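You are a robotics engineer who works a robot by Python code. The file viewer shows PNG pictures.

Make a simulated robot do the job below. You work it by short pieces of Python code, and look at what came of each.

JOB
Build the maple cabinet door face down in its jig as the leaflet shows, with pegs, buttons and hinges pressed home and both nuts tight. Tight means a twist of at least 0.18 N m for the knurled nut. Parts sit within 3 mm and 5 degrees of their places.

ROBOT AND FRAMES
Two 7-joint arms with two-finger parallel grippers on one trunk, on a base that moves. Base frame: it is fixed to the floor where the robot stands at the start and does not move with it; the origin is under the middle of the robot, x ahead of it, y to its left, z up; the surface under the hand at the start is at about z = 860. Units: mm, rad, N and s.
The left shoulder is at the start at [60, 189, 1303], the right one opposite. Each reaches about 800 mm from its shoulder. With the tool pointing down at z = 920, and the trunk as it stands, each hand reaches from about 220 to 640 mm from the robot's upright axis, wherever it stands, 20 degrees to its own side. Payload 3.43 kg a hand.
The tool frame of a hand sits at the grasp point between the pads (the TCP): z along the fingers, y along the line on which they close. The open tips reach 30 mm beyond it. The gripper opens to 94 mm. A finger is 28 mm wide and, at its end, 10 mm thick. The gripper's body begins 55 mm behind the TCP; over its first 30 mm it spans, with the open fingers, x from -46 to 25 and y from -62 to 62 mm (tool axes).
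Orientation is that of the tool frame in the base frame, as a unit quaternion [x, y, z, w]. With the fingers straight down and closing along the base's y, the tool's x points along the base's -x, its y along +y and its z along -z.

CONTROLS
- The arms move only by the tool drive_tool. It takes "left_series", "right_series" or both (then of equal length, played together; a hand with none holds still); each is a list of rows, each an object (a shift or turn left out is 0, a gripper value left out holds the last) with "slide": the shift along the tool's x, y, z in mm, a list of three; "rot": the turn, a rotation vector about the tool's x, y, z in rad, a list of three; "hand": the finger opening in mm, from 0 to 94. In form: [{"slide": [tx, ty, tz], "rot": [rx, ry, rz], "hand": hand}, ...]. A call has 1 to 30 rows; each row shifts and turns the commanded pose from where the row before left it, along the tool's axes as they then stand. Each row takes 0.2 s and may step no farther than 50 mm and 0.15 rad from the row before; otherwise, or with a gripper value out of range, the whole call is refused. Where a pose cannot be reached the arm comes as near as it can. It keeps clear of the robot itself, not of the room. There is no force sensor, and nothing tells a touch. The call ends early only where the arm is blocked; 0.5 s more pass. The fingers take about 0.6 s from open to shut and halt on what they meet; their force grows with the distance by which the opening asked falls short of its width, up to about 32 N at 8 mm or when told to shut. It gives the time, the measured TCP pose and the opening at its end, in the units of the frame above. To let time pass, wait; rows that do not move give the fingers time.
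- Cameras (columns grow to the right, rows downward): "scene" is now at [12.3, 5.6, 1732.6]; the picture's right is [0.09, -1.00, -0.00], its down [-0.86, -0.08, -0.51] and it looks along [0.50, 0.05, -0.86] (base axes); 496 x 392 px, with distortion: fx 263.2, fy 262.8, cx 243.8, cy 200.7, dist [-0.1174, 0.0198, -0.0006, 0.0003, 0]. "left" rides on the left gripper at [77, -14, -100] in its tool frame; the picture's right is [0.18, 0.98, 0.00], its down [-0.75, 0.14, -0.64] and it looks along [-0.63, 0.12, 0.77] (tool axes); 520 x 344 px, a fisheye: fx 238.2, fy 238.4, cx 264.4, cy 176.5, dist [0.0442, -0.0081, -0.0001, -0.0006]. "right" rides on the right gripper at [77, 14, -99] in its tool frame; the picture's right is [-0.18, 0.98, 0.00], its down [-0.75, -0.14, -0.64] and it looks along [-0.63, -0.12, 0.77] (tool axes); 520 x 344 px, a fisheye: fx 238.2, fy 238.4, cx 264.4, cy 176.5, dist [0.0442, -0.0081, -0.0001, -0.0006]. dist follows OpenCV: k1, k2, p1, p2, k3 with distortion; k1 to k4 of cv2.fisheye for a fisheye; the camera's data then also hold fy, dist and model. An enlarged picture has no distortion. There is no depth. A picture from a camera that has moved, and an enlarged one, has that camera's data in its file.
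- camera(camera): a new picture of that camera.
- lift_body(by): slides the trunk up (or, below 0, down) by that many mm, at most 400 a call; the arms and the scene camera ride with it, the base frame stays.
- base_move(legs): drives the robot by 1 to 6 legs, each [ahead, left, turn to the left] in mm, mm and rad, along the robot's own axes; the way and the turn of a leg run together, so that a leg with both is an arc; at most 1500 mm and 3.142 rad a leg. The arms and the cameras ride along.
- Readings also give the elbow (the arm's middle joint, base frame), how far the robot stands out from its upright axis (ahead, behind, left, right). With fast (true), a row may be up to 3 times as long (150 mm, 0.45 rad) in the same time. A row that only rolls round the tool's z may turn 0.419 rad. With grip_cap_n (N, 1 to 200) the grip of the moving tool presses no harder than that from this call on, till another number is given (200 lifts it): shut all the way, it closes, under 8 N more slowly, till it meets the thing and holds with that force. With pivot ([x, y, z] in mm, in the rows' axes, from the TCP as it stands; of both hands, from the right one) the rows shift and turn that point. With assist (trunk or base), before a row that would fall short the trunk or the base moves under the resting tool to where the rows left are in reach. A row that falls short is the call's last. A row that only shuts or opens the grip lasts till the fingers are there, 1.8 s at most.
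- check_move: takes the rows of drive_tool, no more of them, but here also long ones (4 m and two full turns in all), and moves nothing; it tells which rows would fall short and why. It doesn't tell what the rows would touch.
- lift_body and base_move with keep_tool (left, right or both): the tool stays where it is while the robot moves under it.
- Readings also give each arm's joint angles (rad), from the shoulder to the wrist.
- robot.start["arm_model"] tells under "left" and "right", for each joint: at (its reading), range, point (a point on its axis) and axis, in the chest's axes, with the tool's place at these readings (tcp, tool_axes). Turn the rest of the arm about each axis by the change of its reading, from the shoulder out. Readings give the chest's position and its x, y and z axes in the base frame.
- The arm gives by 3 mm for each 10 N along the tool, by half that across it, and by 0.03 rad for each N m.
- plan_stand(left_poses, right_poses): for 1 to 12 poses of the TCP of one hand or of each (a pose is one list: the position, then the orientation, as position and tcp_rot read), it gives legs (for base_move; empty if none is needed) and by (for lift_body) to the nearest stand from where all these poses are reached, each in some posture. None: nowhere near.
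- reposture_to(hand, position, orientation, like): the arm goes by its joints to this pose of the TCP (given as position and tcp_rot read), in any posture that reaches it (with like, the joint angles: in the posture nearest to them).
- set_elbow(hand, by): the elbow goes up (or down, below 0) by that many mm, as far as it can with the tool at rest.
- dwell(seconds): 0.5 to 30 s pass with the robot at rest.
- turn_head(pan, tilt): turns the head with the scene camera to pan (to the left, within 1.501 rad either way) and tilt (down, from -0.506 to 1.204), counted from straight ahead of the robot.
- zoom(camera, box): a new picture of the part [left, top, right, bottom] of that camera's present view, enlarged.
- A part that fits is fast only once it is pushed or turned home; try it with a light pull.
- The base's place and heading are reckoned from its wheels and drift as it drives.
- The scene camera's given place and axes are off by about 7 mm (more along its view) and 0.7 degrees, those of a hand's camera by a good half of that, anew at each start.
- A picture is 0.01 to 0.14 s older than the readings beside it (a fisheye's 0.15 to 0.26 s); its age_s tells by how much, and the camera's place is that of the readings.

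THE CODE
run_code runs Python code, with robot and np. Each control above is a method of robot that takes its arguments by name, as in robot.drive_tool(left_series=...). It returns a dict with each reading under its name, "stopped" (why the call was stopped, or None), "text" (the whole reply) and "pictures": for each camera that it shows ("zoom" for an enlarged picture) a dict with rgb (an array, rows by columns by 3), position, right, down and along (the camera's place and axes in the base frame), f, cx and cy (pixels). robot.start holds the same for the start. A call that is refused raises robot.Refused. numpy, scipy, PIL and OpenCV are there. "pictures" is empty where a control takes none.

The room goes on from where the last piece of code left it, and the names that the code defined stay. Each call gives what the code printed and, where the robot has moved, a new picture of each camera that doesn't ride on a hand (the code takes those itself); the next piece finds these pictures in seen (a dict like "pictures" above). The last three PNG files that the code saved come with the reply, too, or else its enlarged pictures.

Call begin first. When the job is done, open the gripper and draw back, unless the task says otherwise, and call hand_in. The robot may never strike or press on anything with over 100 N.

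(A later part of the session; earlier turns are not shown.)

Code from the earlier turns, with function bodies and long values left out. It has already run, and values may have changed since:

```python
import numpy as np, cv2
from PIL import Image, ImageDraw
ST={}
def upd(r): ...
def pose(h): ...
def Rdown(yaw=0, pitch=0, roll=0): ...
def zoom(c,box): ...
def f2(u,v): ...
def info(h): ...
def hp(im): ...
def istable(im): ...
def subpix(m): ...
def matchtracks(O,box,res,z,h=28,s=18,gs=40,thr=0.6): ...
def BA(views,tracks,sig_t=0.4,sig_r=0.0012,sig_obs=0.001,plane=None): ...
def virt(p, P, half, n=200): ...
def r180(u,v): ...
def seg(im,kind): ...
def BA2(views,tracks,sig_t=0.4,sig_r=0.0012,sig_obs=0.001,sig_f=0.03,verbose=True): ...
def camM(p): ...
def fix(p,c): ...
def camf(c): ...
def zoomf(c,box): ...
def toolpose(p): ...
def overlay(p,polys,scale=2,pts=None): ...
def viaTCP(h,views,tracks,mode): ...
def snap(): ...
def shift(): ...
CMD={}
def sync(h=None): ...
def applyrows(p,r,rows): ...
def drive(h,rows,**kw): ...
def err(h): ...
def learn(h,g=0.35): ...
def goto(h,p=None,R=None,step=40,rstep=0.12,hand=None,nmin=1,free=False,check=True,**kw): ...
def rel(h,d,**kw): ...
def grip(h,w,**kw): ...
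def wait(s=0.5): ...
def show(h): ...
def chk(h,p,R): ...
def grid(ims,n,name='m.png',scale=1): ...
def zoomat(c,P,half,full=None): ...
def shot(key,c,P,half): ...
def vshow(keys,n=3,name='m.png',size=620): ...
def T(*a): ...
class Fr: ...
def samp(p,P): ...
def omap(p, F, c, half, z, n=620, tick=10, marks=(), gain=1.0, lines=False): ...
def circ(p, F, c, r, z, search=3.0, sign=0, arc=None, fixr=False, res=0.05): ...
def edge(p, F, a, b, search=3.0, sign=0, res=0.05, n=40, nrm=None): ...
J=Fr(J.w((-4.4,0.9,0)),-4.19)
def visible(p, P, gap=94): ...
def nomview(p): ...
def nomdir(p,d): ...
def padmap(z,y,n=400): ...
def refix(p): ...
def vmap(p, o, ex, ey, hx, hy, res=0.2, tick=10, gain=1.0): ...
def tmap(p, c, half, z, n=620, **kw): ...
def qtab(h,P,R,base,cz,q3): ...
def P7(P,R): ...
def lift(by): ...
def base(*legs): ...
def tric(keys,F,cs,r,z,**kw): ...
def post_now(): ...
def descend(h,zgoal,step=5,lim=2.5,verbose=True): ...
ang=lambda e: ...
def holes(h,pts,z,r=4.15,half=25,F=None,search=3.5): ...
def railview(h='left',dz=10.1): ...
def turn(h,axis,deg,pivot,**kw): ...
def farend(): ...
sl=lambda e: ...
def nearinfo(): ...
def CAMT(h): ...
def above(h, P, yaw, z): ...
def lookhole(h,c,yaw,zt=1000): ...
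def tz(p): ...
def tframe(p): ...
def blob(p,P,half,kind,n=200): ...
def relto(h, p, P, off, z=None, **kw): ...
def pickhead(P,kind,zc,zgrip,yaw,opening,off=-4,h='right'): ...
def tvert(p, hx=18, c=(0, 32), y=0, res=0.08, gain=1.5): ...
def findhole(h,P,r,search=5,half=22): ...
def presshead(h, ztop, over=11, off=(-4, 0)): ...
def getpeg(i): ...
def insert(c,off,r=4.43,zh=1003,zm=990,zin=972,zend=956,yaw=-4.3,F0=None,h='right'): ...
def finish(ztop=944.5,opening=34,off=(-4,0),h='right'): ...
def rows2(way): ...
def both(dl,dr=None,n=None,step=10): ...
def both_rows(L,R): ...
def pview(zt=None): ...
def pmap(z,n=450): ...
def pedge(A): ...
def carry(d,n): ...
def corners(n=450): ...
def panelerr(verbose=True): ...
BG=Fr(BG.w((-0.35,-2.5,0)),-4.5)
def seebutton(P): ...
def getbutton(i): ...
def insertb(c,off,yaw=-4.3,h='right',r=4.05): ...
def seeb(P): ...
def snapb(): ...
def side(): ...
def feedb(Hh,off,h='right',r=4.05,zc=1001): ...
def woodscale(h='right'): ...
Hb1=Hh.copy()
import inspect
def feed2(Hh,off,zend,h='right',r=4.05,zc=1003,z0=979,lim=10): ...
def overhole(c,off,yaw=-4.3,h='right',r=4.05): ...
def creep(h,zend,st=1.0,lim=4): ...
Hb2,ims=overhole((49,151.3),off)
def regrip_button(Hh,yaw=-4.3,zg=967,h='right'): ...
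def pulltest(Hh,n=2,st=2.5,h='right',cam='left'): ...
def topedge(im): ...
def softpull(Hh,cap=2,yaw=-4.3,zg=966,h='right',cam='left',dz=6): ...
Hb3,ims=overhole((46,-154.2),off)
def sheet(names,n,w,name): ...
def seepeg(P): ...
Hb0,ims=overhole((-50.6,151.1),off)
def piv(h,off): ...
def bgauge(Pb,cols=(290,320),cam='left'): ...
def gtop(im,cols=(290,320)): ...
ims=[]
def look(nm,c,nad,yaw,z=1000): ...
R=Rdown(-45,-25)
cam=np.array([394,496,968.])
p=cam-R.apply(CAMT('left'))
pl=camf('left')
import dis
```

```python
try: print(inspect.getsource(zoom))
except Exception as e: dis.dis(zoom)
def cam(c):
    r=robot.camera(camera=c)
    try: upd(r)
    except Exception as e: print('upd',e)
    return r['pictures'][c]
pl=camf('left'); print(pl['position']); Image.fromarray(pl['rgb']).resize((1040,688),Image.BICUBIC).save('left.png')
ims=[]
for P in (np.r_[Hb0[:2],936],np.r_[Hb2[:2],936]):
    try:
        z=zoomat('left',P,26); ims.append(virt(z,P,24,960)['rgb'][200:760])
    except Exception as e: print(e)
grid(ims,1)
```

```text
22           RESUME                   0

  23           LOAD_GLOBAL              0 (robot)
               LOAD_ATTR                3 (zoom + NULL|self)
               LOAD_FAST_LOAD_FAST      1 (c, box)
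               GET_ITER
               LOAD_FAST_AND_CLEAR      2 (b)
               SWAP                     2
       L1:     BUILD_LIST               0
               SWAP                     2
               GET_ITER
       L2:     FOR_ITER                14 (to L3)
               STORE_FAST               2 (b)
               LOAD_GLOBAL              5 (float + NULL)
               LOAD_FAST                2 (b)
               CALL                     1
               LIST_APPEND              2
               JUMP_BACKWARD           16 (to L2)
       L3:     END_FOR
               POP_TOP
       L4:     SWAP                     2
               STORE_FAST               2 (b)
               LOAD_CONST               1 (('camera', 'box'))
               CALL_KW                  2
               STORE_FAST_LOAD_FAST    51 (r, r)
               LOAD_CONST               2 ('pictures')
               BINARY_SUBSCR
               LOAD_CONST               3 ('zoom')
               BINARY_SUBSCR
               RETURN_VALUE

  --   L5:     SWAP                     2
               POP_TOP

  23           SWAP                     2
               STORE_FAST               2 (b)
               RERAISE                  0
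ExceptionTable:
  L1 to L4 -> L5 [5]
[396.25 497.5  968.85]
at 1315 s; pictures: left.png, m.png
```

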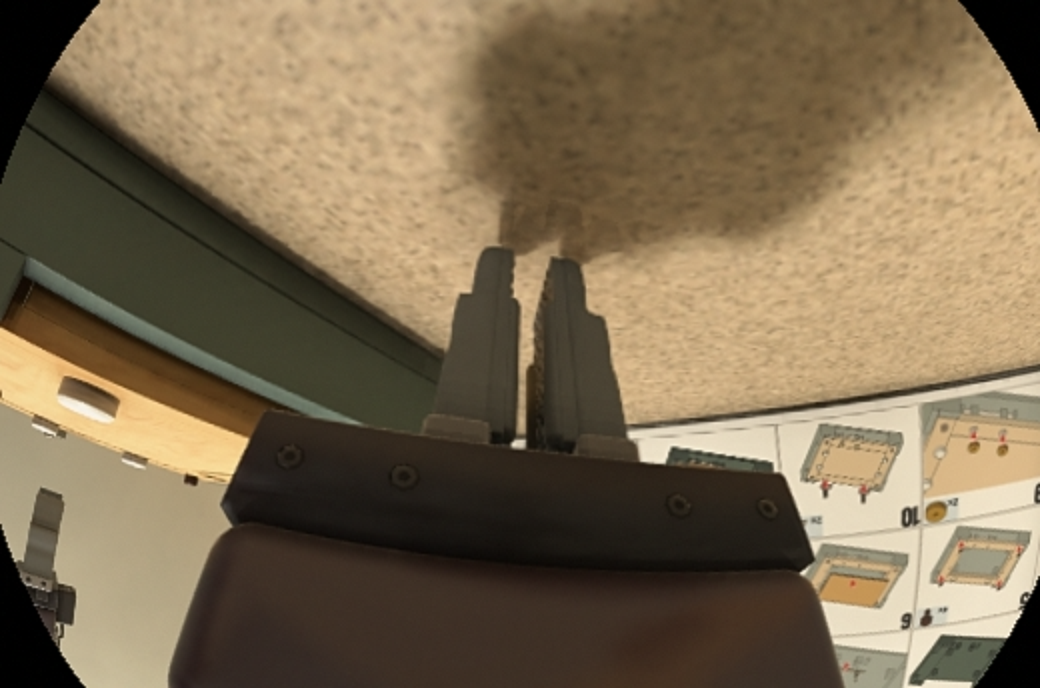

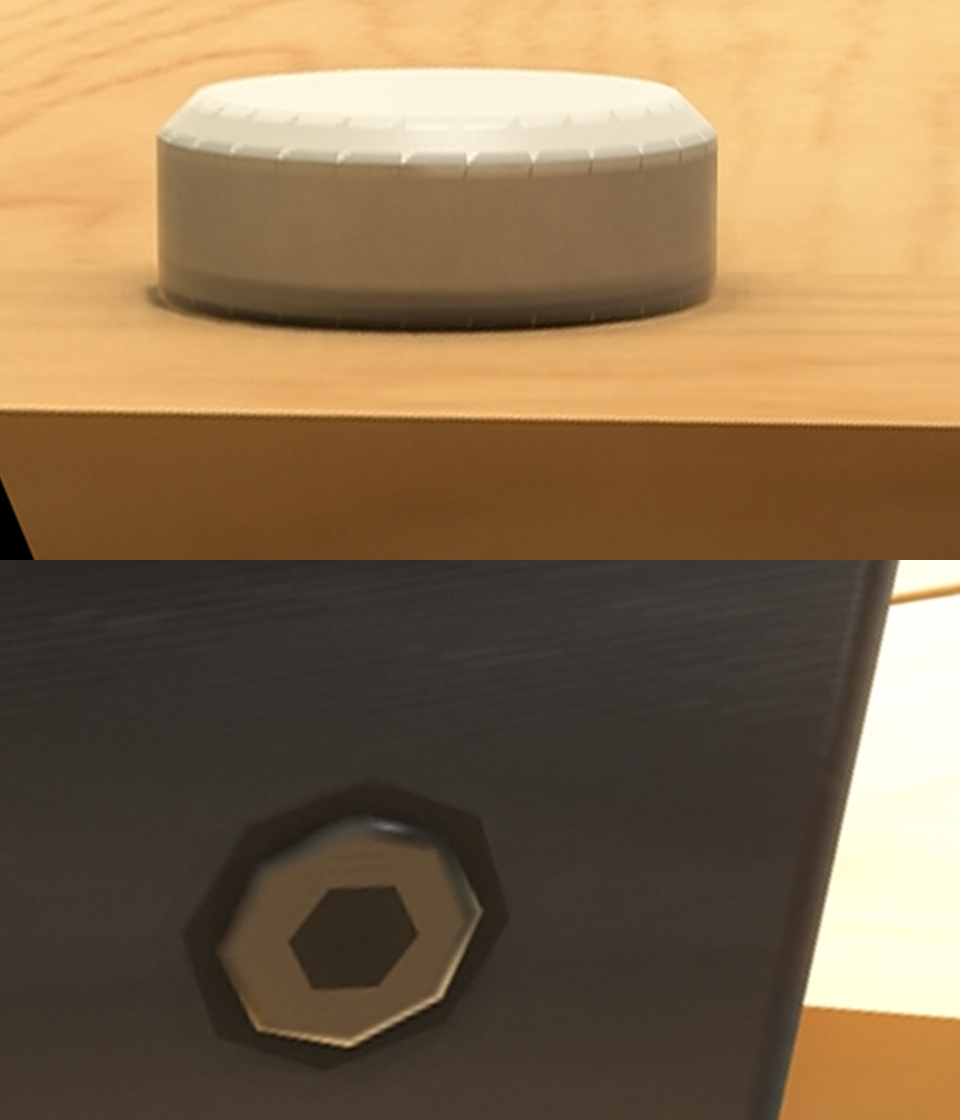

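```python
goto('left',[p[0],p[1]+10,1000],R,step=20,free=True); goto('left',[p[0],p[1]+20,1030],Rdown(-45),free=True); goto('left',[350,520,1070],Rdown(0),hand=94,free=True); wait(); info('left')
def takeb(Hh):
    P=regrip_button(Hh,zg=966.5)
    z=zoomat('right',P,28); o=circ(z,tframe(z),(-4,0),14,942,search=3.5,sign=-1,arc=(-25,45),fixr=True)
    rel('right',(0,0,14),step=3); goto('right',np.r_[CMD['right'][0][:2],1015],step=20,free=True); wait(); print('held at',o)
    return (o[0],0.1)
off=takeb(Hb2)
T2=BG.w((0,-100,882))
goto('right',BG.w((-off[0],-100,1015)),Rdown(-4.3),free=True); goto('right',BG.w((-off[0],-100,962)),free=True,step=20); wait()
z=zoomat('right',T2,24); o=circ(z,tframe(z),off,4.05,882,search=4,sign=1); print(o)
grid([tmap(z,(-4,0),20,882,500,tick=5)],1)
```

```text
q [0.297, 0.01, 0.51, 1.969, 0.005, 0.651, -0.293] elbow [163.7, 467.2, 1469.6] chest [0.1, 245.3, 1188.9] out [456.0, 230.0, 339.0, 392.0]
[-3.92 -1.11 14.    0.01  1.  ]
[-4.2   0.1  14.    0.05  1.  ]
right [505.4 259.9 966.8] ypr [-4.24 -0.01 -0.34] gap 26.3 err [0.98 1.37 0.3 ] [-0.28  0.01  0.02] t 1331.2
held at [-3.98  0.05 14.    0.01  1.  ]
[-5.39  1.48  4.68  0.05  1.  ]
at 1340 s; pictures: scene, m.png
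```

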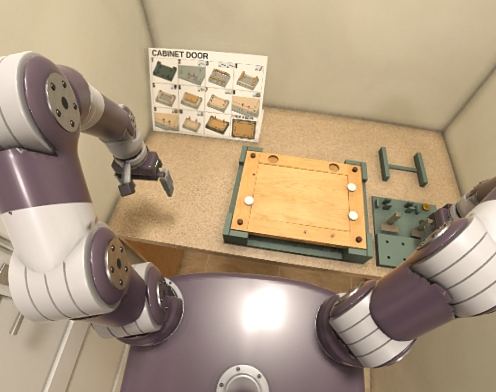

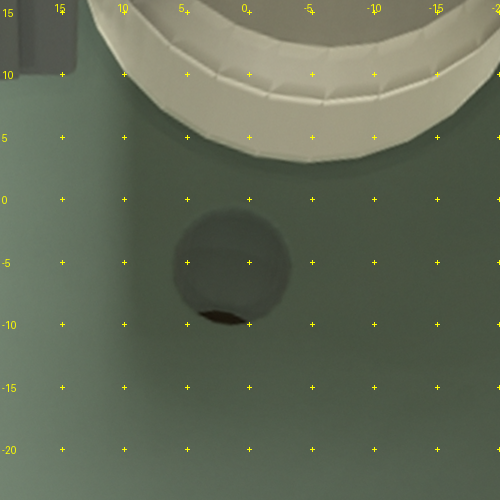

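```python
F=tframe(z); T2=F.w((o[0],o[1],882)); relto('right',z,T2,off,950,step=6); wait()
z=zoomat('right',T2,24); F=tframe(z); o=circ(z,F,off,4.68,882,search=3,sign=1,fixr=True,arc=(95,265)); print(o)
T2=F.w((o[0],o[1],882)); relto('right',z,T2,off); rel('right',(0,0,927-CMD['right'][0][2]),step=5); wait()
creep('right',915,st=2,lim=3.5)
assert pose('right')[0][2]<918
grip('right',38); wait(); goto('right',np.r_[CMD['right'][0][:2],1015],step=20,free=True)
def trybite(c,off):
    Hh,ims=overhole(c,off)
    rel('right',(0,0,978-CMD['right'][0][2]),step=4); wait()
    log=creep('right',957,st=1.5,lim=8.5)
    return Hh,log
off=takeb(Hb0)
Hb2,log=trybite((49,151.3),off)
```

```text
[-3.1  -1.16  4.68  0.06  0.86]
[(923.5, -1.5), (921.3, -1.7), (921.8, 0.8), (917.2, -1.8), (915.3, -1.7), (915.2, 0.2)]
[-4.72 -0.01 14.    0.    1.  ]
right [403.5 268.  968.1] ypr [-4.24  0.11 -0.  ] gap 26.5 err [-2.25  0.54  1.6 ] [-0.06  0.08  0.02] t 1364.1
held at [-2.97  0.01 14.    0.    1.  ]
right [ 502.6  258.3 1012.7] ypr [-4.13 -0.11  0.  ] gap 26.5 err [-1.56 -0.57 -1.74] [-0.   -0.11  0.15] t 1368.5
   q [-0.433, 0.682, 0.354, 1.22, 0.0, 0.881, 0.499] elbow [289.6, 161.8, 1365.0] chest [0.7, 246.4, 1188.5] out [555.0, 230.0, 340.0, 275.0]
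hole [-1.1   0.46  4.05  0.05  1.  ]
in J [ 49.42 150.91 934.  ]
  hole [-3.86 -0.42  4.05  0.    1.  ]
  hole [-3.42  0.09  4.05  0.    1.  ]
[(977.0, 0.5), (975.2, 0.2), (974.0, 0.5), (971.7, -0.3), (971.7, 1.2), (968.0, -1.0), (966.6, -0.9), (966.6, 0.6), (966.5, 2.0), (966.5, 3.5), (966.5, 5.0), (966.5, 6.5), (966.5, 8.0), (966.2, 9.2)]
at 1388 s; pictures: scene, 3037_zoom.png, 3041_zoom.png, 3045_zoom.png
```

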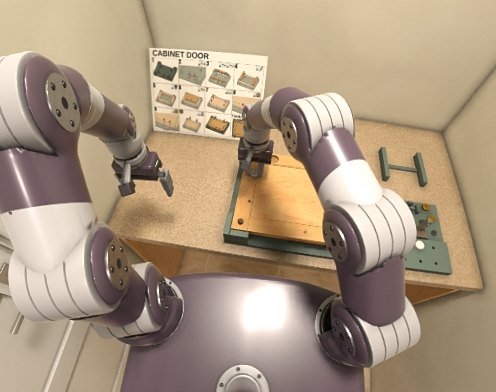

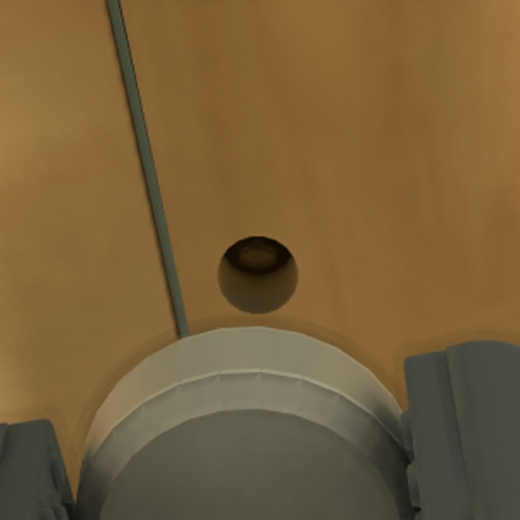

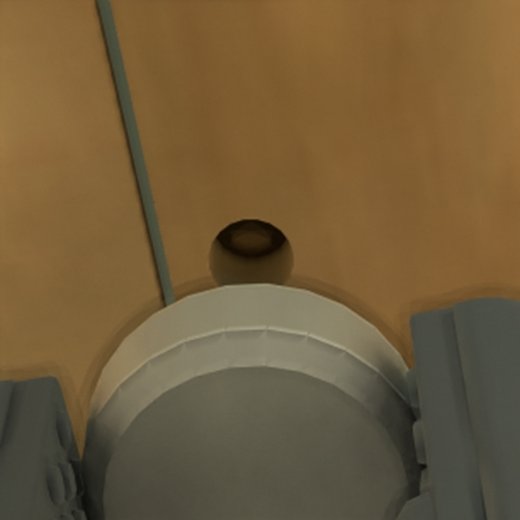

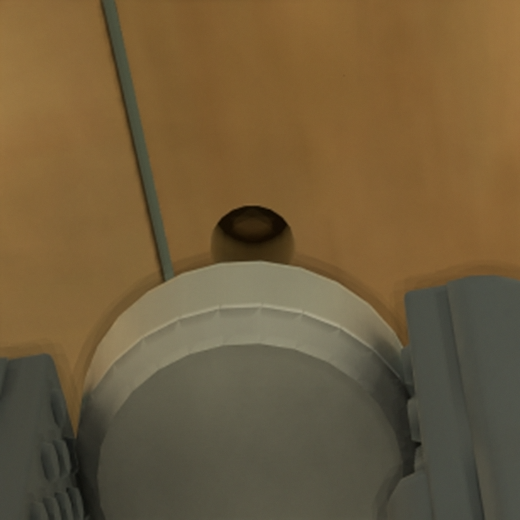

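```python
def letgo():
    rel('right',(0,0,err('right')[0][2]-1.0),step=3); grip('right',38); wait(); goto('right',np.r_[CMD['right'][0][:2],1015],step=20,free=True)
letgo()
off=takeb(Hb3); Hb0,log=trybite((-51.5,151.8),off); letgo()
off=takeb(Hb2); Hb3,log=trybite((46.3,-155),off)
grid([np.zeros((10,10,3),np.uint8)],1)
```

```text
[-2.86 -0.1  14.    0.01  1.  ]
right [478.1 -46.  966.4] ypr [-4.24  0.22 -0.12] gap 26.3 err [-1.76  0.65 -0.1 ] [-0.04  0.19  0.02] t 1399.7
held at [-2.85  0.04 14.    0.01  1.  ]
right [ 403.8  268.8 1015.5] ypr [-4.24  0.    0.  ] gap 26.3 err [-0.43  1.15  0.39] [ 0.   -0.    0.04] t 1405.2
   q [-0.555, 0.387, 0.504, 1.562, 0.002, 0.686, 0.621] elbow [231.9, 163.5, 1410.5] chest [1.3, 247.0, 1188.8] out [459.0, 230.0, 340.0, 278.0]
hole [-1.97 -1.39  4.05  0.    1.  ]
in J [-51.3  152.82 934.  ]
  hole [-1.82  0.52  4.05  0.    1.  ]
  hole [-3.25  0.6   4.05  0.    1.  ]
  hole [-3.82  0.03  4.05  0.01  1.  ]
  hole [-3.84  0.01  4.05  0.01  1.  ]
  hole [-2.34 -0.29  4.05  0.    1.  ]
[(977.7, 1.2), (974.2, -0.8), (972.8, -0.7), (971.1, -0.9), (970.9, 0.4), (968.8, -0.2), (967.5, 0.0), (966.4, 0.4), (966.4, 1.9), (966.4, 3.4), (966.4, 4.9), (966.2, 6.2), (966.0, 7.5), (966.0, 9.0)]
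[-3.71  0.15 14.    0.    1.  ]
right [505.1 258.3 966.2] ypr [-4.13 -0.23 -0.11] gap 26.5 err [ 0.03 -0.69 -0.3 ] [-0.05 -0.15  0.14] t 1437.9
held at [-3.77 -0.04 14.    0.03  1.  ]
  note: off by [ 4.14 -0.57 -0.5 ] [-0.12 -0.11  0.06]
right [ 484.7  -46.8 1014.6] ypr [-4.24 -0.11  0.  ] gap 26.5 err [ 2.69 -0.27 -0.23] [ 0.04 -0.08  0.04] t 1444.2
   q [0.234, 0.494, 0.457, 1.431, 0.0, 0.754, -0.168] elbow [275.1, 3.3, 1391.2] chest [0.7, 246.1, 1188.1] out [535.0, 230.0, 339.0, 340.0]
hole [-6.81  0.82  4.05  0.05  1.  ]
in J [  46.91 -155.77  934.  ]
  hole [-2.79  0.11  4.05  0.    0.93]
  hole [-3.77  0.18  4.05  0.    1.  ]
[(975.1, -1.4), (975.8, 0.8), (973.8, 0.3), (972.0, 0.0), (969.1, -1.4), (967.1, -1.9), (966.8, -0.7), (966.5, 0.5), (966.5, 2.0), (966.5, 3.5), (966.5, 5.0), (966.5, 6.5), (966.5, 8.0), (966.5, 9.5)]
at 1464 s; pictures: scene, m.png
```

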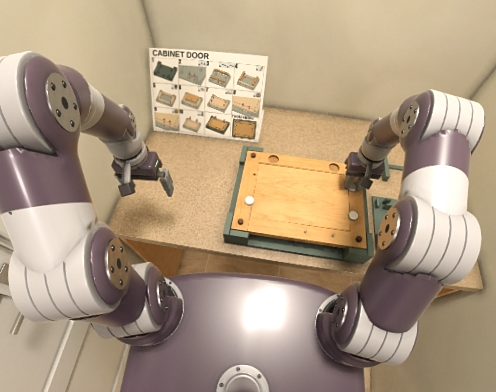

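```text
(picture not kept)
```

```python
letgo()
off=takeb(Hb1); Hb2,log=trybite((49.4,151),off); letgo()
off=takeb(Hb3); Hb1,log=trybite((-54,-154.2),off)
grid([np.zeros((10,10,3),np.uint8)],1)
```

```text
[-3.28 -0.9  14.    0.    1.  ]
[-3.63  0.17 14.    0.02  1.  ]
right [379.9 -38.1 966.5] ypr [-4.24  0.02  0.46] gap 26.6 err [ 0.02  1.12 -0.  ] [0.37 0.06 0.06] t 1475.0
held at [-4.43  0.2  14.    0.02  1.  ]
right [ 507.7  258.8 1011.9] ypr [-4.59  0.11 -0.23] gap 26.6 err [ 0.81  0.11 -2.02] [-0.15  0.04 -0.11] t 1480.6
   q [-0.429, 0.705, 0.347, 1.185, 0.0, 0.906, 0.504] elbow [292.9, 162.4, 1358.4] chest [1.0, 246.9, 1188.2] out [561.0, 230.0, 340.0, 275.0]
hole [-6.36 -2.    4.05  0.05  1.  ]
in J [ 48.12 150.12 934.  ]
  hole [-4.38  1.4   4.05  0.    1.  ]
  hole [-3.66  0.59  4.05  0.    1.  ]
  hole [-5.09 -0.07  4.05  0.    1.  ]
  hole [-5.08 -0.05  4.05  0.    1.  ]
  hole [-4.61  0.38  4.05  0.    1.  ]
[(977.4, 0.9), (976.6, 1.6), (974.4, 0.9), (970.9, -1.1), (972.3, 1.8), (968.9, -0.1), (968.9, 1.4), (967.2, 1.2), (965.5, 1.0), (965.1, 2.1), (965.1, 3.6), (965.1, 5.1), (965.7, 7.2), (965.7, 8.7)]
[-4.01 -0.55 14.    0.01  1.  ]
[-3.82  0.51 14.    0.03  1.  ]
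[-3.55 -0.35 14.    0.    1.  ]
right [479.8 -47.3 967.9] ypr [-4.24 -0.12 -0.22] gap 26.3 err [ 0.74 -0.56  1.4 ] [-0.16 -0.04  0.02] t 1517.2
held at [-3.6  -0.13 14.    0.01  1.  ]
right [ 379.6  -38.7 1014. ] ypr [-4.24 -0.12 -0.11] gap 26.3 err [-0.07 -0.47 -0.69] [-0.08 -0.07  0.04] t 1521.4
   q [0.281, 0.176, 0.607, 1.812, -0.007, 0.543, -0.208] elbow [214.6, 14.6, 1433.6] chest [-0.1, 246.7, 1188.6] out [433.0, 230.0, 339.0, 332.0]
hole [-3.33  0.8   4.05  0.    1.  ]
in J [ -53.94 -154.2   934.  ]
  hole [-3.27 -0.42  4.05  0.    1.  ]
  hole [-3.34 -0.43  4.05  0.01  1.  ]
  hole [-3.62  0.68  4.05  0.    1.  ]
  hole [-5.27 -0.24  4.05  0.01  1.  ]
  hole [-3.31  0.1   4.05  0.    1.  ]
[(976.3, -0.2), (975.4, 0.4), (974.1, 0.6), (971.8, -0.2), (972.9, 2.4), (970.2, 1.2), (968.7, 1.2), (967.9, 1.9), (967.8, 3.3), (967.8, 4.8), (967.8, 6.3), (967.8, 7.8), (967.8, 9.3)]
at 1543 s; pictures: scene, m.png
```

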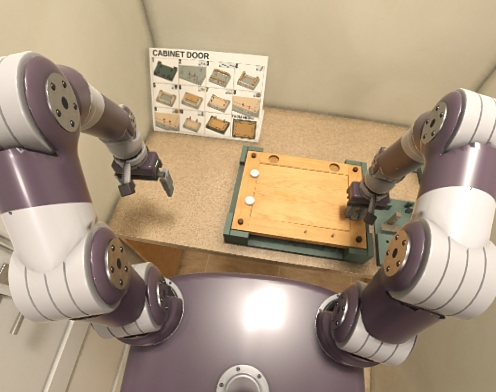

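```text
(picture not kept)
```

```python
wait(4.0)
rel('right',(0,0,err('right')[0][2]-1.0),step=3); wait()
P=np.r_[Hb1[:2],942]
def own():
    t,R=pose('right'); z=zoomat('right',t+R.apply([4,0,28]),30); return tmap(z,(-4,0),26,tz(z)-25,500,tick=5)
ims=[own()]
grip('right',0,grip_cap_n=1); wait(1.5); show('right')
for k in range(2):
    rel('right',(0,0,4),nmin=3); wait(); show('right'); ims.append(own())
grid(ims,3)
```

```text
right [380.6 -38.1 967.1] ypr [-4.36 -0.12 -0.11] gap 27.4 err [1.77 0.17 0.3 ] [-0.08 -0.07 -0.08] t 1551.1
right [379.3 -38.6 972.4] ypr [-4.47 -0.   -0.11] gap 25.8 err [ 0.47 -0.33  1.6 ] [-0.07  0.04 -0.19] t 1552.7
right [379.7 -37.1 976.1] ypr [-4.47 -0.   -0.11] gap 0.2 err [0.87 1.17 1.3 ] [-0.07  0.04 -0.19] t 1555.0
at 1555 s; pictures: scene, m.png
```

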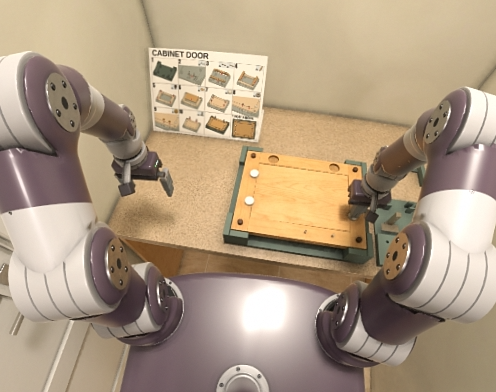

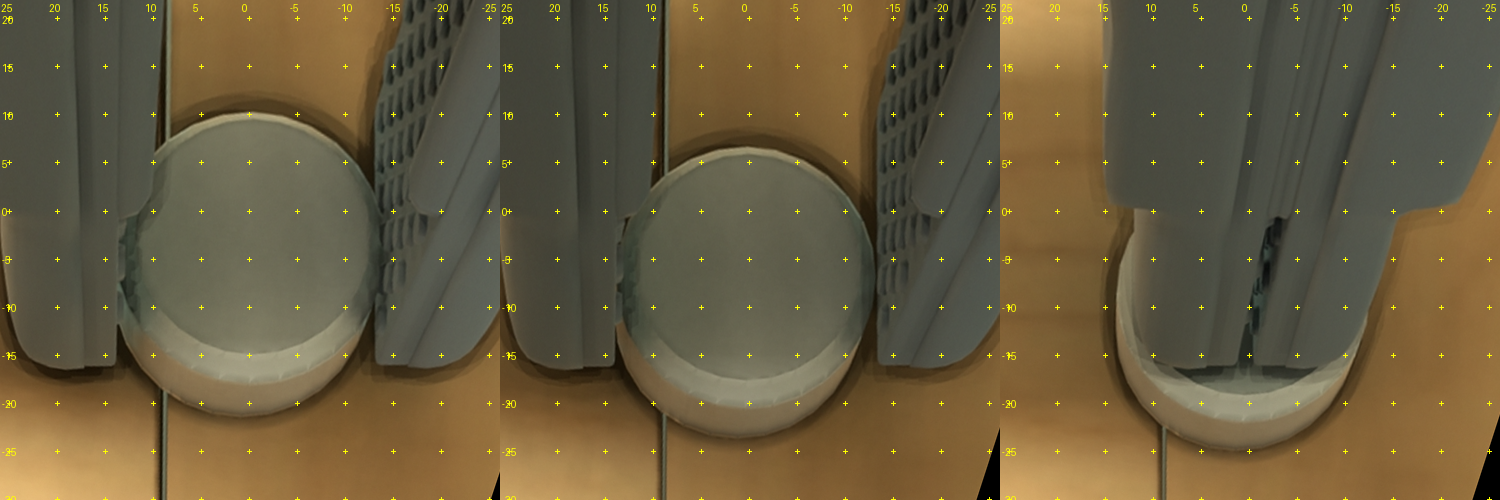

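```python
rel('right',(0,0,12),step=6); grip('right',38,grip_cap_n=200); wait()
def softpull2(Hh,cap=2,yaw=-4.3,zg=966,h='right',dz=8):
    P=np.r_[Hh[:2],942]; Y=Fr(P,yaw)
    if np.linalg.norm(CMD[h][0][:2]-P[:2])>20:
        goto(h,np.r_[CMD[h][0][:2],max(1015,CMD[h][0][2])],free=True)
        goto(h,Y.w((4,0,1015)),Rdown(yaw),hand=38,free=True); wait()
    else: grip(h,38)
    goto(h,Y.w((4,0,993)),free=True,step=12); wait()
    z,P,o=seeb(P); relto(h,z,P,(-4,0),979,step=7); wait()
    z,P,o=seeb(P); relto(h,z,P,(-4,0),zg,step=6); wait()
    for k in range(4):
        z,P,o=seeb(P); print(o)
        if abs(o[1])<0.4 or k==3: break
        relto(h,z,P,(o[0],0)); wait()
    grip(h,0,grip_cap_n=cap); wait(1.0); show(h); ims=[own()]
    for k in range(2):
        rel(h,(0,0,dz/2),nmin=3); wait(); show(h); ims.append(own())
    return ims
ims=softpull2(Hb1,cap=2); grid(ims,3)
```

```text
[-3.92  0.91 14.    0.01  1.  ]
[-4.31 -0.27 14.    0.    1.  ]
right [379.6 -39.2 967.6] ypr [-4.47 -0.34  0.13] gap 27.6 err [-0.12 -1.62  1.6 ] [ 0.17 -0.32 -0.12] t 1564.4
right [380.2 -39.5 969.2] ypr [-4.59 -0.35 -0.1 ] gap 27.4 err [ 0.48 -1.92 -0.8 ] [-0.06 -0.32 -0.24] t 1565.7
right [379.8 -38.4 974. ] ypr [-4.47 -0.12 -0.11] gap 0.2 err [ 0.08 -0.82 -0.  ] [-0.05 -0.09 -0.12] t 1568.3
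at 1568 s; pictures: scene, m.png
```

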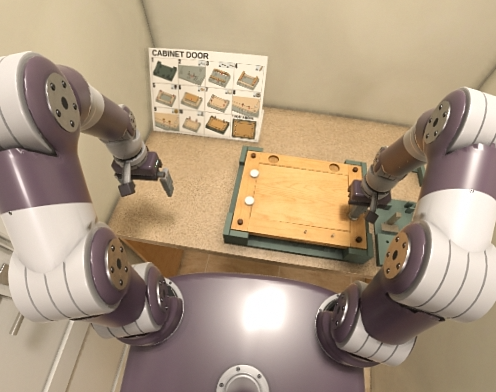

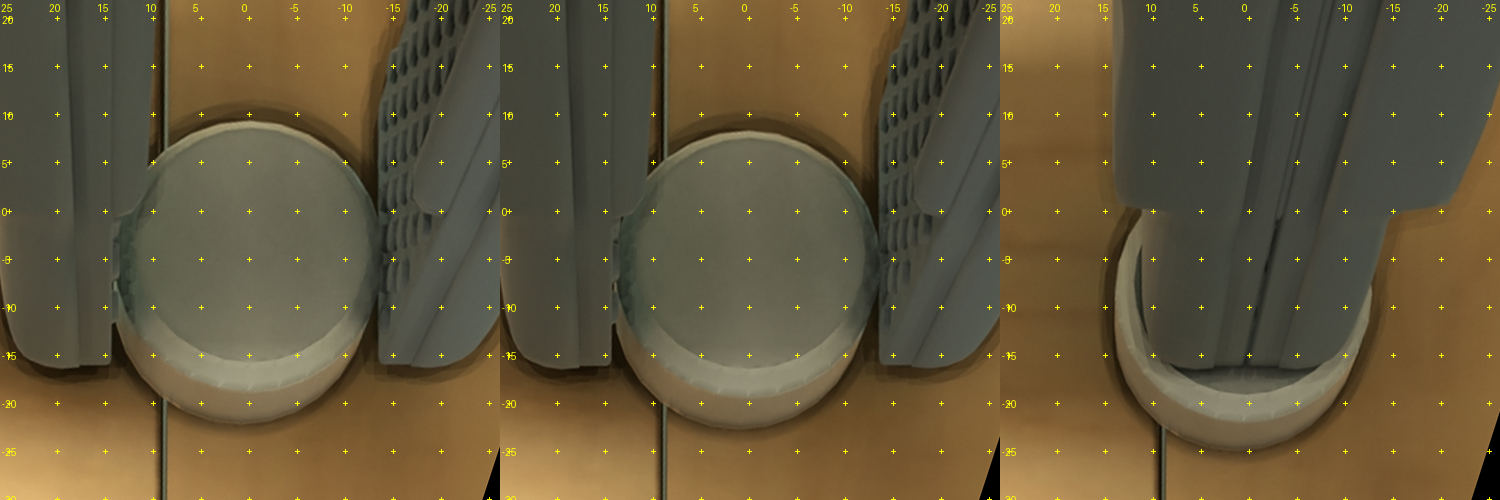

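```python
def clear():
    if pose('right')[2]<5 if len(pose('right'))>2 else False: pass
    rel('right',(0,0,12),step=6); grip('right',38,grip_cap_n=200); wait()
rel('right',(0,0,12),step=6); grip('right',38,grip_cap_n=200); wait()
ims=softpull2(Hb1,cap=4,zg=965.5,dz=6); grid(ims,3)
print([k for k in ST.keys()] if isinstance(ST,dict) else type(ST))
```

```text
[-3.78 -0.37 14.    0.01  1.  ]
right [379.6 -38.5 966.7] ypr [-4.59  0.22 -0.12] gap 27.0 err [-0.9  -0.22  1.2 ] [-0.02  0.29 -0.2 ] t 1576.7
right [380.4 -38.7 967.8] ypr [-4.59  0.34 -0.13] gap 27.5 err [-0.1  -0.42 -0.7 ] [-0.02  0.4  -0.2 ] t 1578.1
right [380.9 -37.6 971.5] ypr [-4.47  0.11 -0.23] gap 27.5 err [ 0.4   0.68 -0.  ] [-0.14  0.18 -0.08] t 1579.4
['stopped', 'time_s', 'left_position', 'left_tcp_rot', 'left_finger_gap', 'left_joint angles', 'left_elbow', 'right_position', 'right_tcp_rot', 'right_finger_gap', 'right_joint angles', 'right_elbow', 'trunk travel left (down, up)', 'robot x, y, heading', 'stands out', 'chest position', 'chest axes', 'head pan, tilt', 'arm_model', "left joints allow a turn about the tool's z of", 'taken', 'left hand out of reach, approached as far as the arm can', "right joints allow a turn about the tool's z of"]
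at 1579 s; pictures: scene, m.png
```

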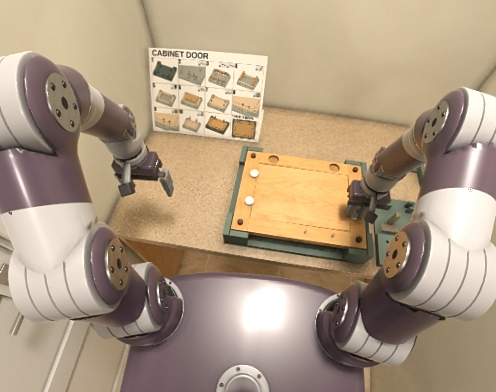

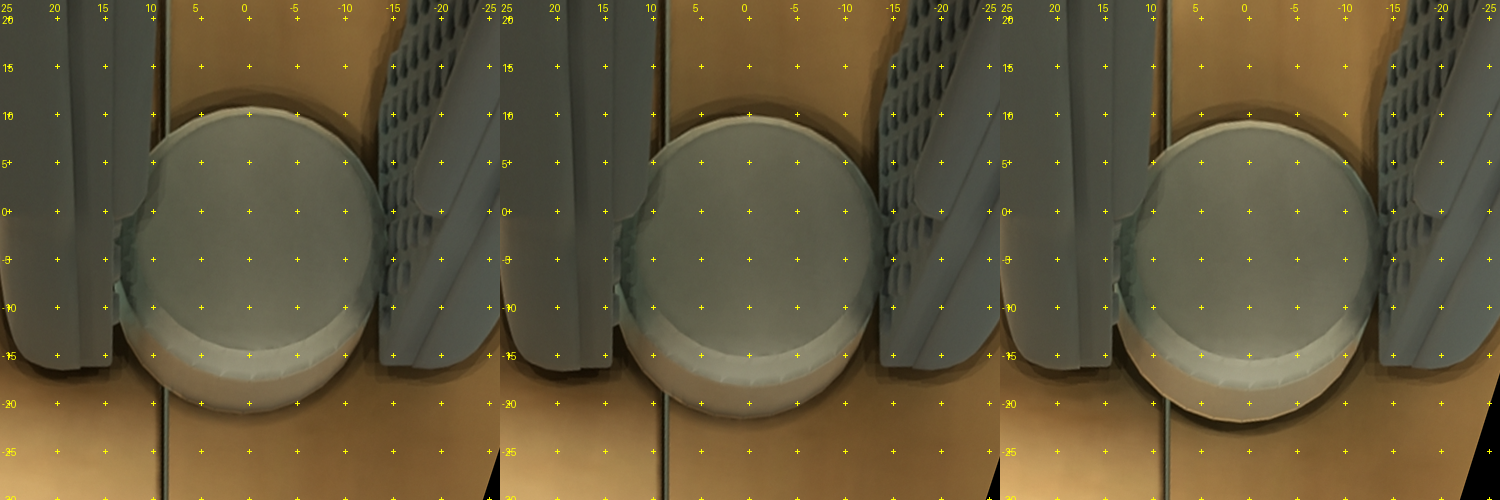

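```python
grip('right',0,grip_cap_n=200); wait(); creep('right',957,st=2,lim=8.5); wait(3.0); letgo()
goto('left',[400,470,1000],Rdown(-35),free=True); wait()
P=np.r_[Hb0[:2],942]
goto('right',np.r_[P[:2]+[0,-60],1015],Rdown(45),free=True); goto('right',np.r_[P[:2],1015],Rdown(85.7),hand=40,free=True); goto('right',np.r_[P[:2],990],step=12,free=True); wait()
z,P,o=seeb(P); print(o); relto('right',z,P,(0,0),978,step=6); wait()
z,P,o=seeb(P); print(o); relto('right',z,P,(0,0),966,step=6); wait()
z,P,o=seeb(P); print(o)
Pb=np.r_[Hb0[:2],938]
def sideim(): return virt(zoomat('left',Pb,26),Pb,24,640)['rgb']
grid([sideim()],1)
```

```text
[(970.4, 0.9), (968.4, 0.9), (967.3, 1.8), (967.3, 3.8), (967.2, 5.7), (967.2, 7.7), (967.3, 9.8)]
[-0.5   2.04 14.    0.01  1.  ]
[-0.36 -1.06 14.    0.02  1.  ]
[ 1.05  0.48 14.    0.01  1.  ]
at 1605 s; pictures: scene, m.png
```

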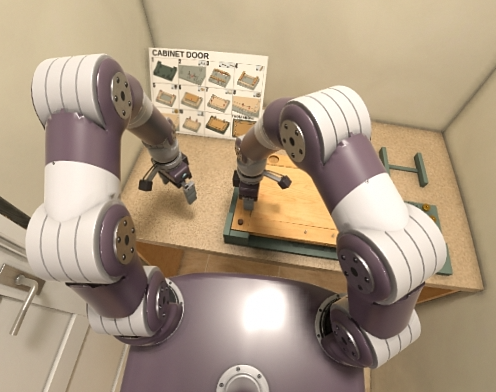

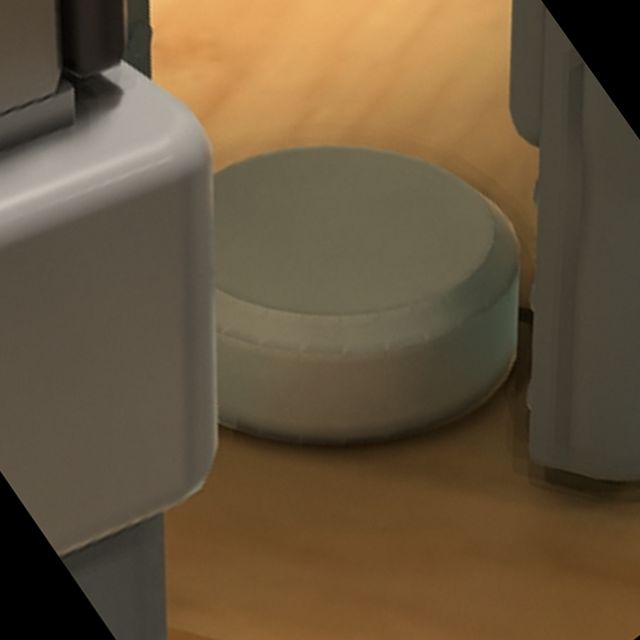

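```python
grip('left',10); wait()
ims=[sideim()]; ex=Fr((0,0),-4.3).v((1,0,0))
for s in (3,-6,6):
    rel('right',ex*s,nmin=2); wait()
    grip('right',0,grip_cap_n=1); wait(1.0); g=ST['right_finger_gap']; im=sideim()
    grip('right',42,grip_cap_n=200); wait(); ims.append(sideim()); print(g)
rel('right',ex*-3,nmin=2); wait()
def ph(a,b,box):
    x0,y0,x1,y1=box; A=cv2.cvtColor(a,cv2.COLOR_RGB2GRAY).astype(np.float32); B=cv2.cvtColor(b,cv2.COLOR_RGB2GRAY).astype(np.float32)
    r=cv2.matchTemplate(B[y0-20:y1+20,x0-20:x1+20],A[y0:y1,x0:x1],cv2.TM_CCOEFF_NORMED); i,j=np.unravel_index(r.argmax(),r.shape); return (j-20,i-20,round(float(r.max()),2))
for k in (1,2,3): print('head',ph(ims[0],ims[k],(200,130,470,370)),'wood',ph(ims[0],ims[k],(200,480,450,610)))
grid(ims,2)
```

```text
28.9
31.0
27.8
head (np.int64(-6), np.int64(-6), 0.98) wood (np.int64(-9), np.int64(-6), 0.97)
head (np.int64(15), np.int64(2), 0.98) wood (np.int64(9), np.int64(-2), 0.96)
head (np.int64(-5), np.int64(-6), 0.99) wood (np.int64(-8), np.int64(-6), 0.97)
at 1637 s; pictures: scene, m.png
```

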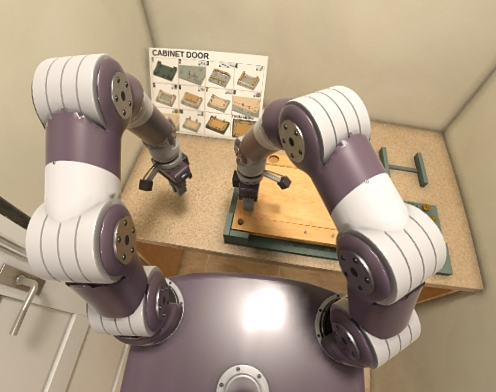

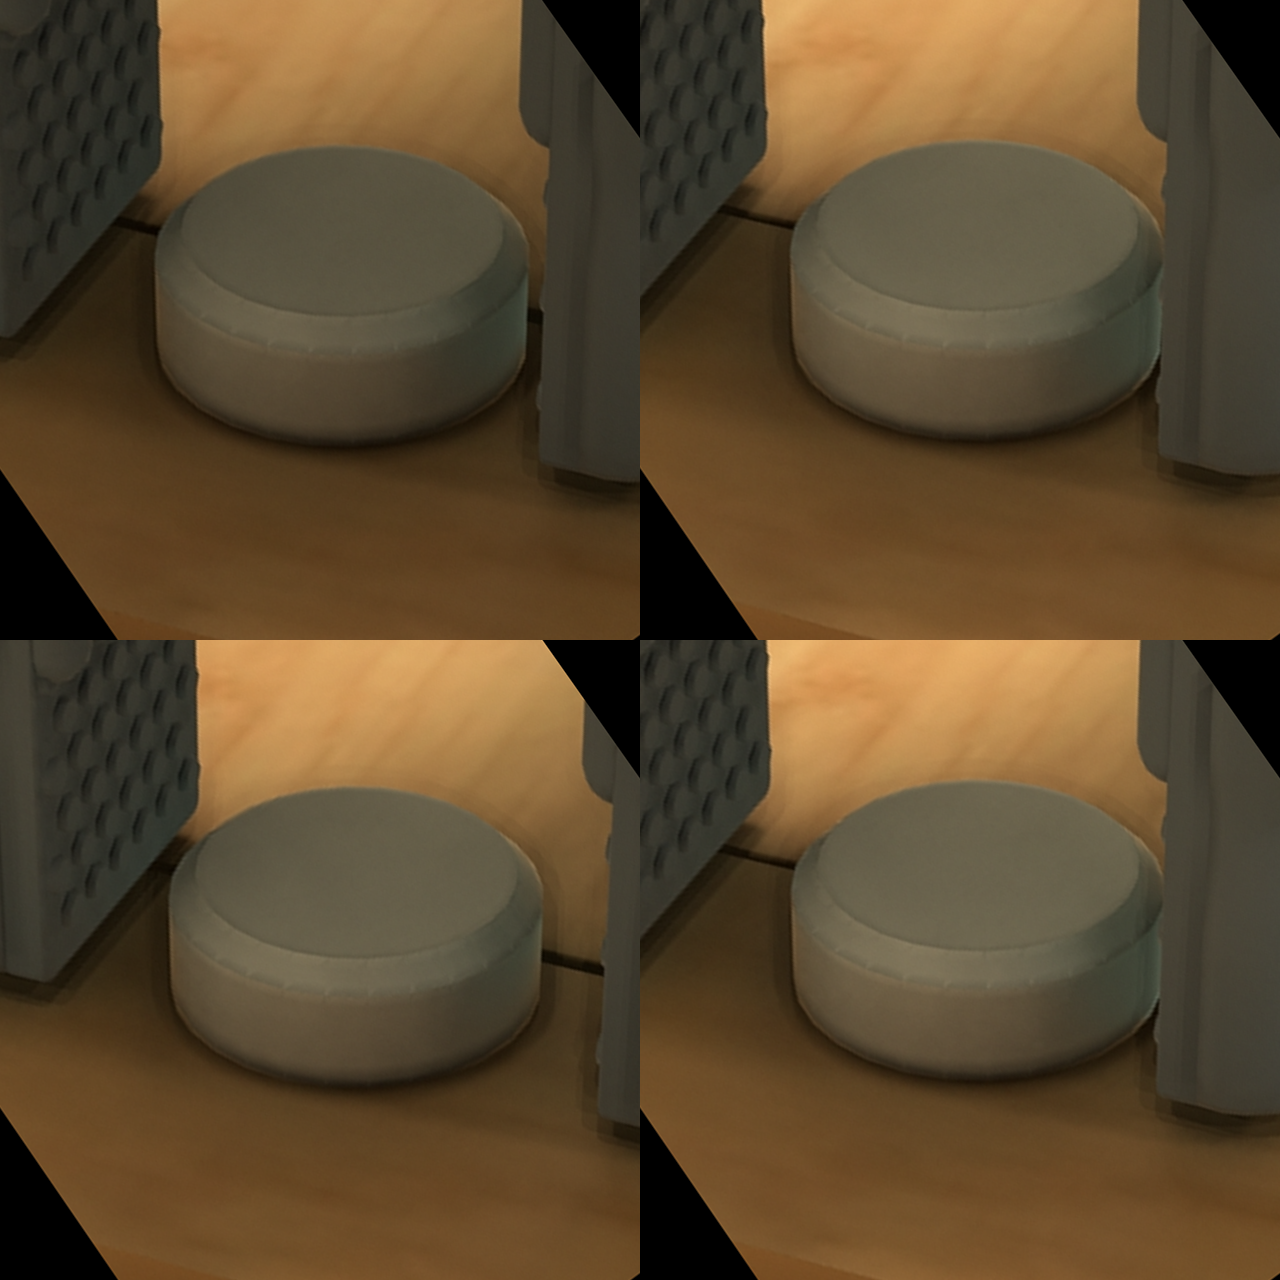

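```python
Pp=J.w((-122,166.5,940))
def pegim(): return virt(zoomat('left',Pp,20),Pp,16,427)['rgb']
def sub(a,b,box,m=25):
    x0,y0,x1,y1=box
    def f(i):
        g=cv2.GaussianBlur(np.log(i.astype(np.float32).sum(2)+30),(0,0),1.5); return np.hypot(cv2.Sobel(g,cv2.CV_32F,1,0),cv2.Sobel(g,cv2.CV_32F,0,1))
    A,B=f(a),f(b); r=cv2.matchTemplate(B[y0-m:y1+m,x0-m:x1+m],A[y0:y1,x0:x1],cv2.TM_CCOEFF_NORMED); i,j=np.unravel_index(r.argmax(),r.shape)
    q=lambda l,c,rr:(l-rr)/(2*(l-2*c+rr))
    return np.round([(j-m+q(r[i,j-1],r[i,j],r[i,j+1]))*0.075,(i-m+q(r[i-1,j],r[i,j],r[i+1,j]))*0.075,r.max()],2)
def playtest(offs=(2,-4,4,-4)):
    b0,p0=sideim(),pegim(); out=[b0]
    for s in offs:
        rel('right',ex*s,nmin=2); wait()
        grip('right',0,grip_cap_n=1); wait(0.7); g=ST['right_finger_gap']
        grip('right',42,grip_cap_n=200); wait(); b,pp=sideim(),pegim(); out.append(b)
        a,c=sub(b0,b,(185,125,490,400)),sub(p0,pp,(90,90,340,340)); print(g,'button',a,'peg',c,'rel',np.round(a[:2]-c[:2],2))
    rel('right',ex*-sum(offs),nmin=2); wait()
    return out,p0
try:
    out,p0=playtest(); grid([out[1],out[2],np.array(Image.fromarray(p0).resize((640,640)))],3)
except Exception as e: print('ERR',e)
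```

```text
28.9 button [-0.1   0.04  0.9 ] peg [-0.11  0.04  0.98] rel [0.01 0.  ]
27.5 button [1.46 0.44 0.94] peg [0.34 0.07 0.98] rel [1.12 0.37]
28.0 button [-0.15  0.08  0.92] peg [-0.05  0.03  0.98] rel [-0.1   0.05]
27.6 button [1.39 0.62 0.93] peg [0.52 0.06 0.95] rel [0.87 0.56]
at 1661 s; pictures: scene, m.png
```

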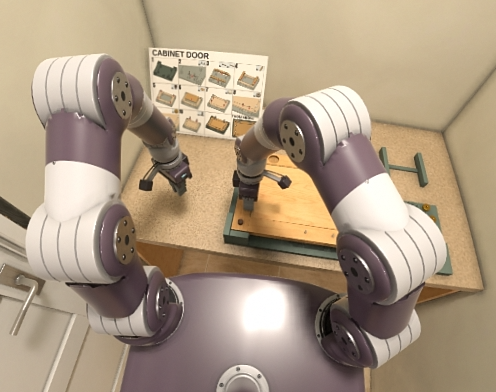

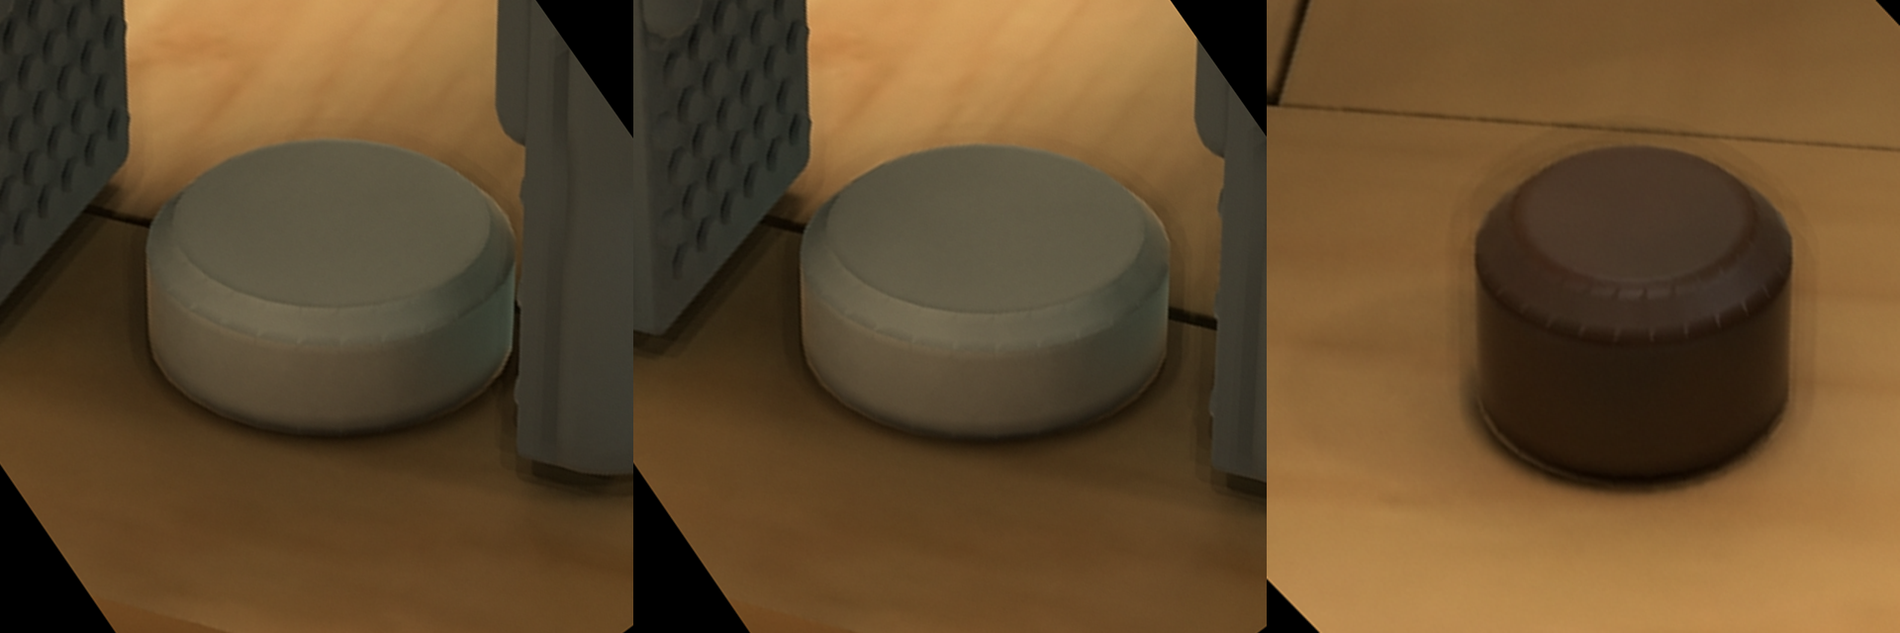

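```python
Pc=J.w((-146,167,934))
def endim(): return virt(zoomat('left',Pc,30),Pc,27,720)['rgb']
e0=endim(); b0=sideim(); E=[e0]
for s in (2,-4,4):
    rel('right',ex*s,nmin=2); wait()
    grip('right',0,grip_cap_n=1); wait(0.7); g=ST['right_finger_gap']
    grip('right',42,grip_cap_n=200); wait(); b=sideim(); E.append(endim()); print(g,sub(b0,b,(185,125,490,400)))
rel('right',ex*-2,nmin=2); wait()
grid(E[1:3],2)
```

```text
27.5 [-1.64 -0.57  0.92]
27.4 [-0.13 -0.28  0.67]
27.4 [-1.53 -0.51  0.91]
at 1675 s; pictures: scene, m.png
```

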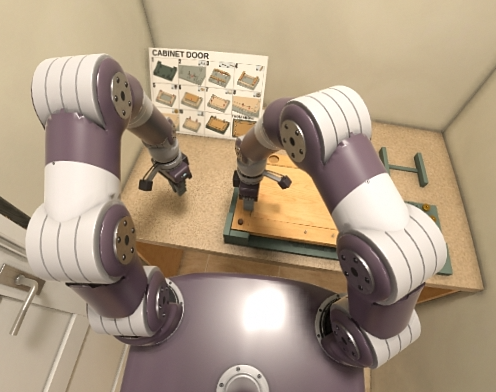

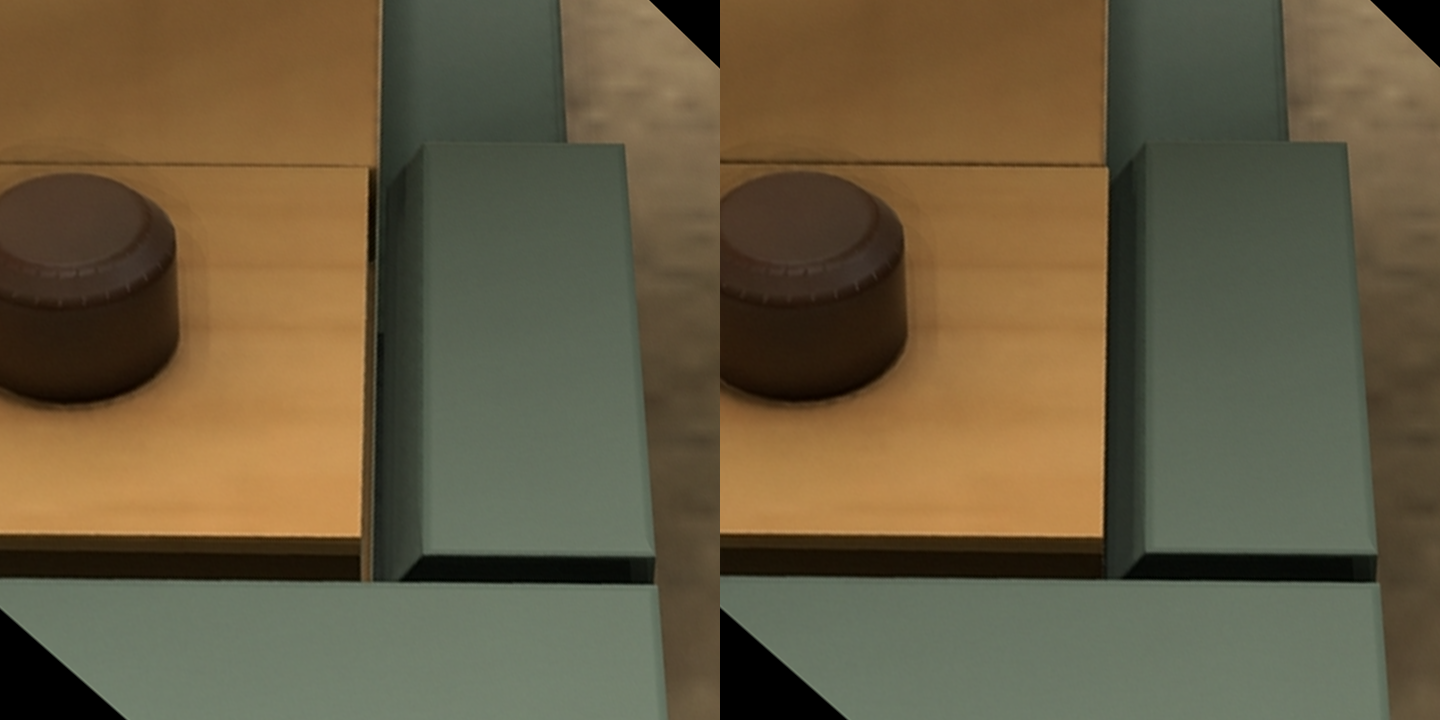

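```python
def vedge(im,rows,lo,hi,sign,ch=None):
    g=im[rows[0]:rows[1]].astype(float); g=(g.sum(2) if ch is None else g[...,0]-g[...,2]).mean(0); d=np.gradient(g)*sign
    i=lo+np.argmax(d[lo:hi]); w=d[i-3:i+4].clip(0); return float((w*np.arange(i-3,i+4)).sum()/w.sum())
print([round(vedge(e,(200,260),330,420,-1,1)*0.075,2) for e in E])
def playtest2(offs=(2,-4,4,-4)):
    b0=sideim(); e0=vedge(endim(),(200,260),330,420,-1,1); res=[]
    for s in offs:
        rel('right',ex*s,nmin=2); wait()
        grip('right',0,grip_cap_n=1); wait(0.7); g=ST['right_finger_gap']
        grip('right',42,grip_cap_n=200); wait(); b=sideim(); e=vedge(endim(),(200,260),330,420,-1,1)
        a=sub(b0,b,(185,125,490,400)); print(g,'button',a,'rail',round((e-e0)*0.075,2),'rel',round(a[0]/0.95-(e-e0)*0.075,2))
    rel('right',ex*-sum(offs),nmin=2); wait()
print('pressed:'); playtest2()
P=np.r_[Hb0[:2],942]
for k in range(3):
    z,P,o=seeb(P); print(o)
    if abs(o[1])<0.4: break
    relto('right',z,P,(o[0],0)); wait()
grip('right',0); wait(); z0=CMD['right'][0][2]
rel('right',(0,0,14),step=2); wait(); i1=sideim(); rel('right',(0,0,z0+4.5-CMD['right'][0][2]),step=1.5); wait(); show('right'); i2=sideim()
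grid([i1,i2],2)
```

```text
[28.86, 27.56, 29.08, 27.69]
pressed:
27.6 button [0.05 0.15 0.95] rail 0.12 rel -0.07
27.7 button [1.21 0.57 0.9 ] rail 1.19 rel 0.09
27.4 button [-0.3   0.09  0.92] rail 0.06 rel -0.37
30.0 button [0.92 0.28 0.93] rail 1.11 rel -0.14
[ 1.74  0.53 14.    0.01  1.  ]
[ 0.89 -0.03 14.    0.    1.  ]
right [400.9 265.4 970. ] ypr [85.87  0.25  0.07] gap 26.2 err [ 0.08 -1.27 -0.5 ] [-0.35  0.08  0.3 ] t 1706.5
at 1707 s; pictures: scene, m.png
```

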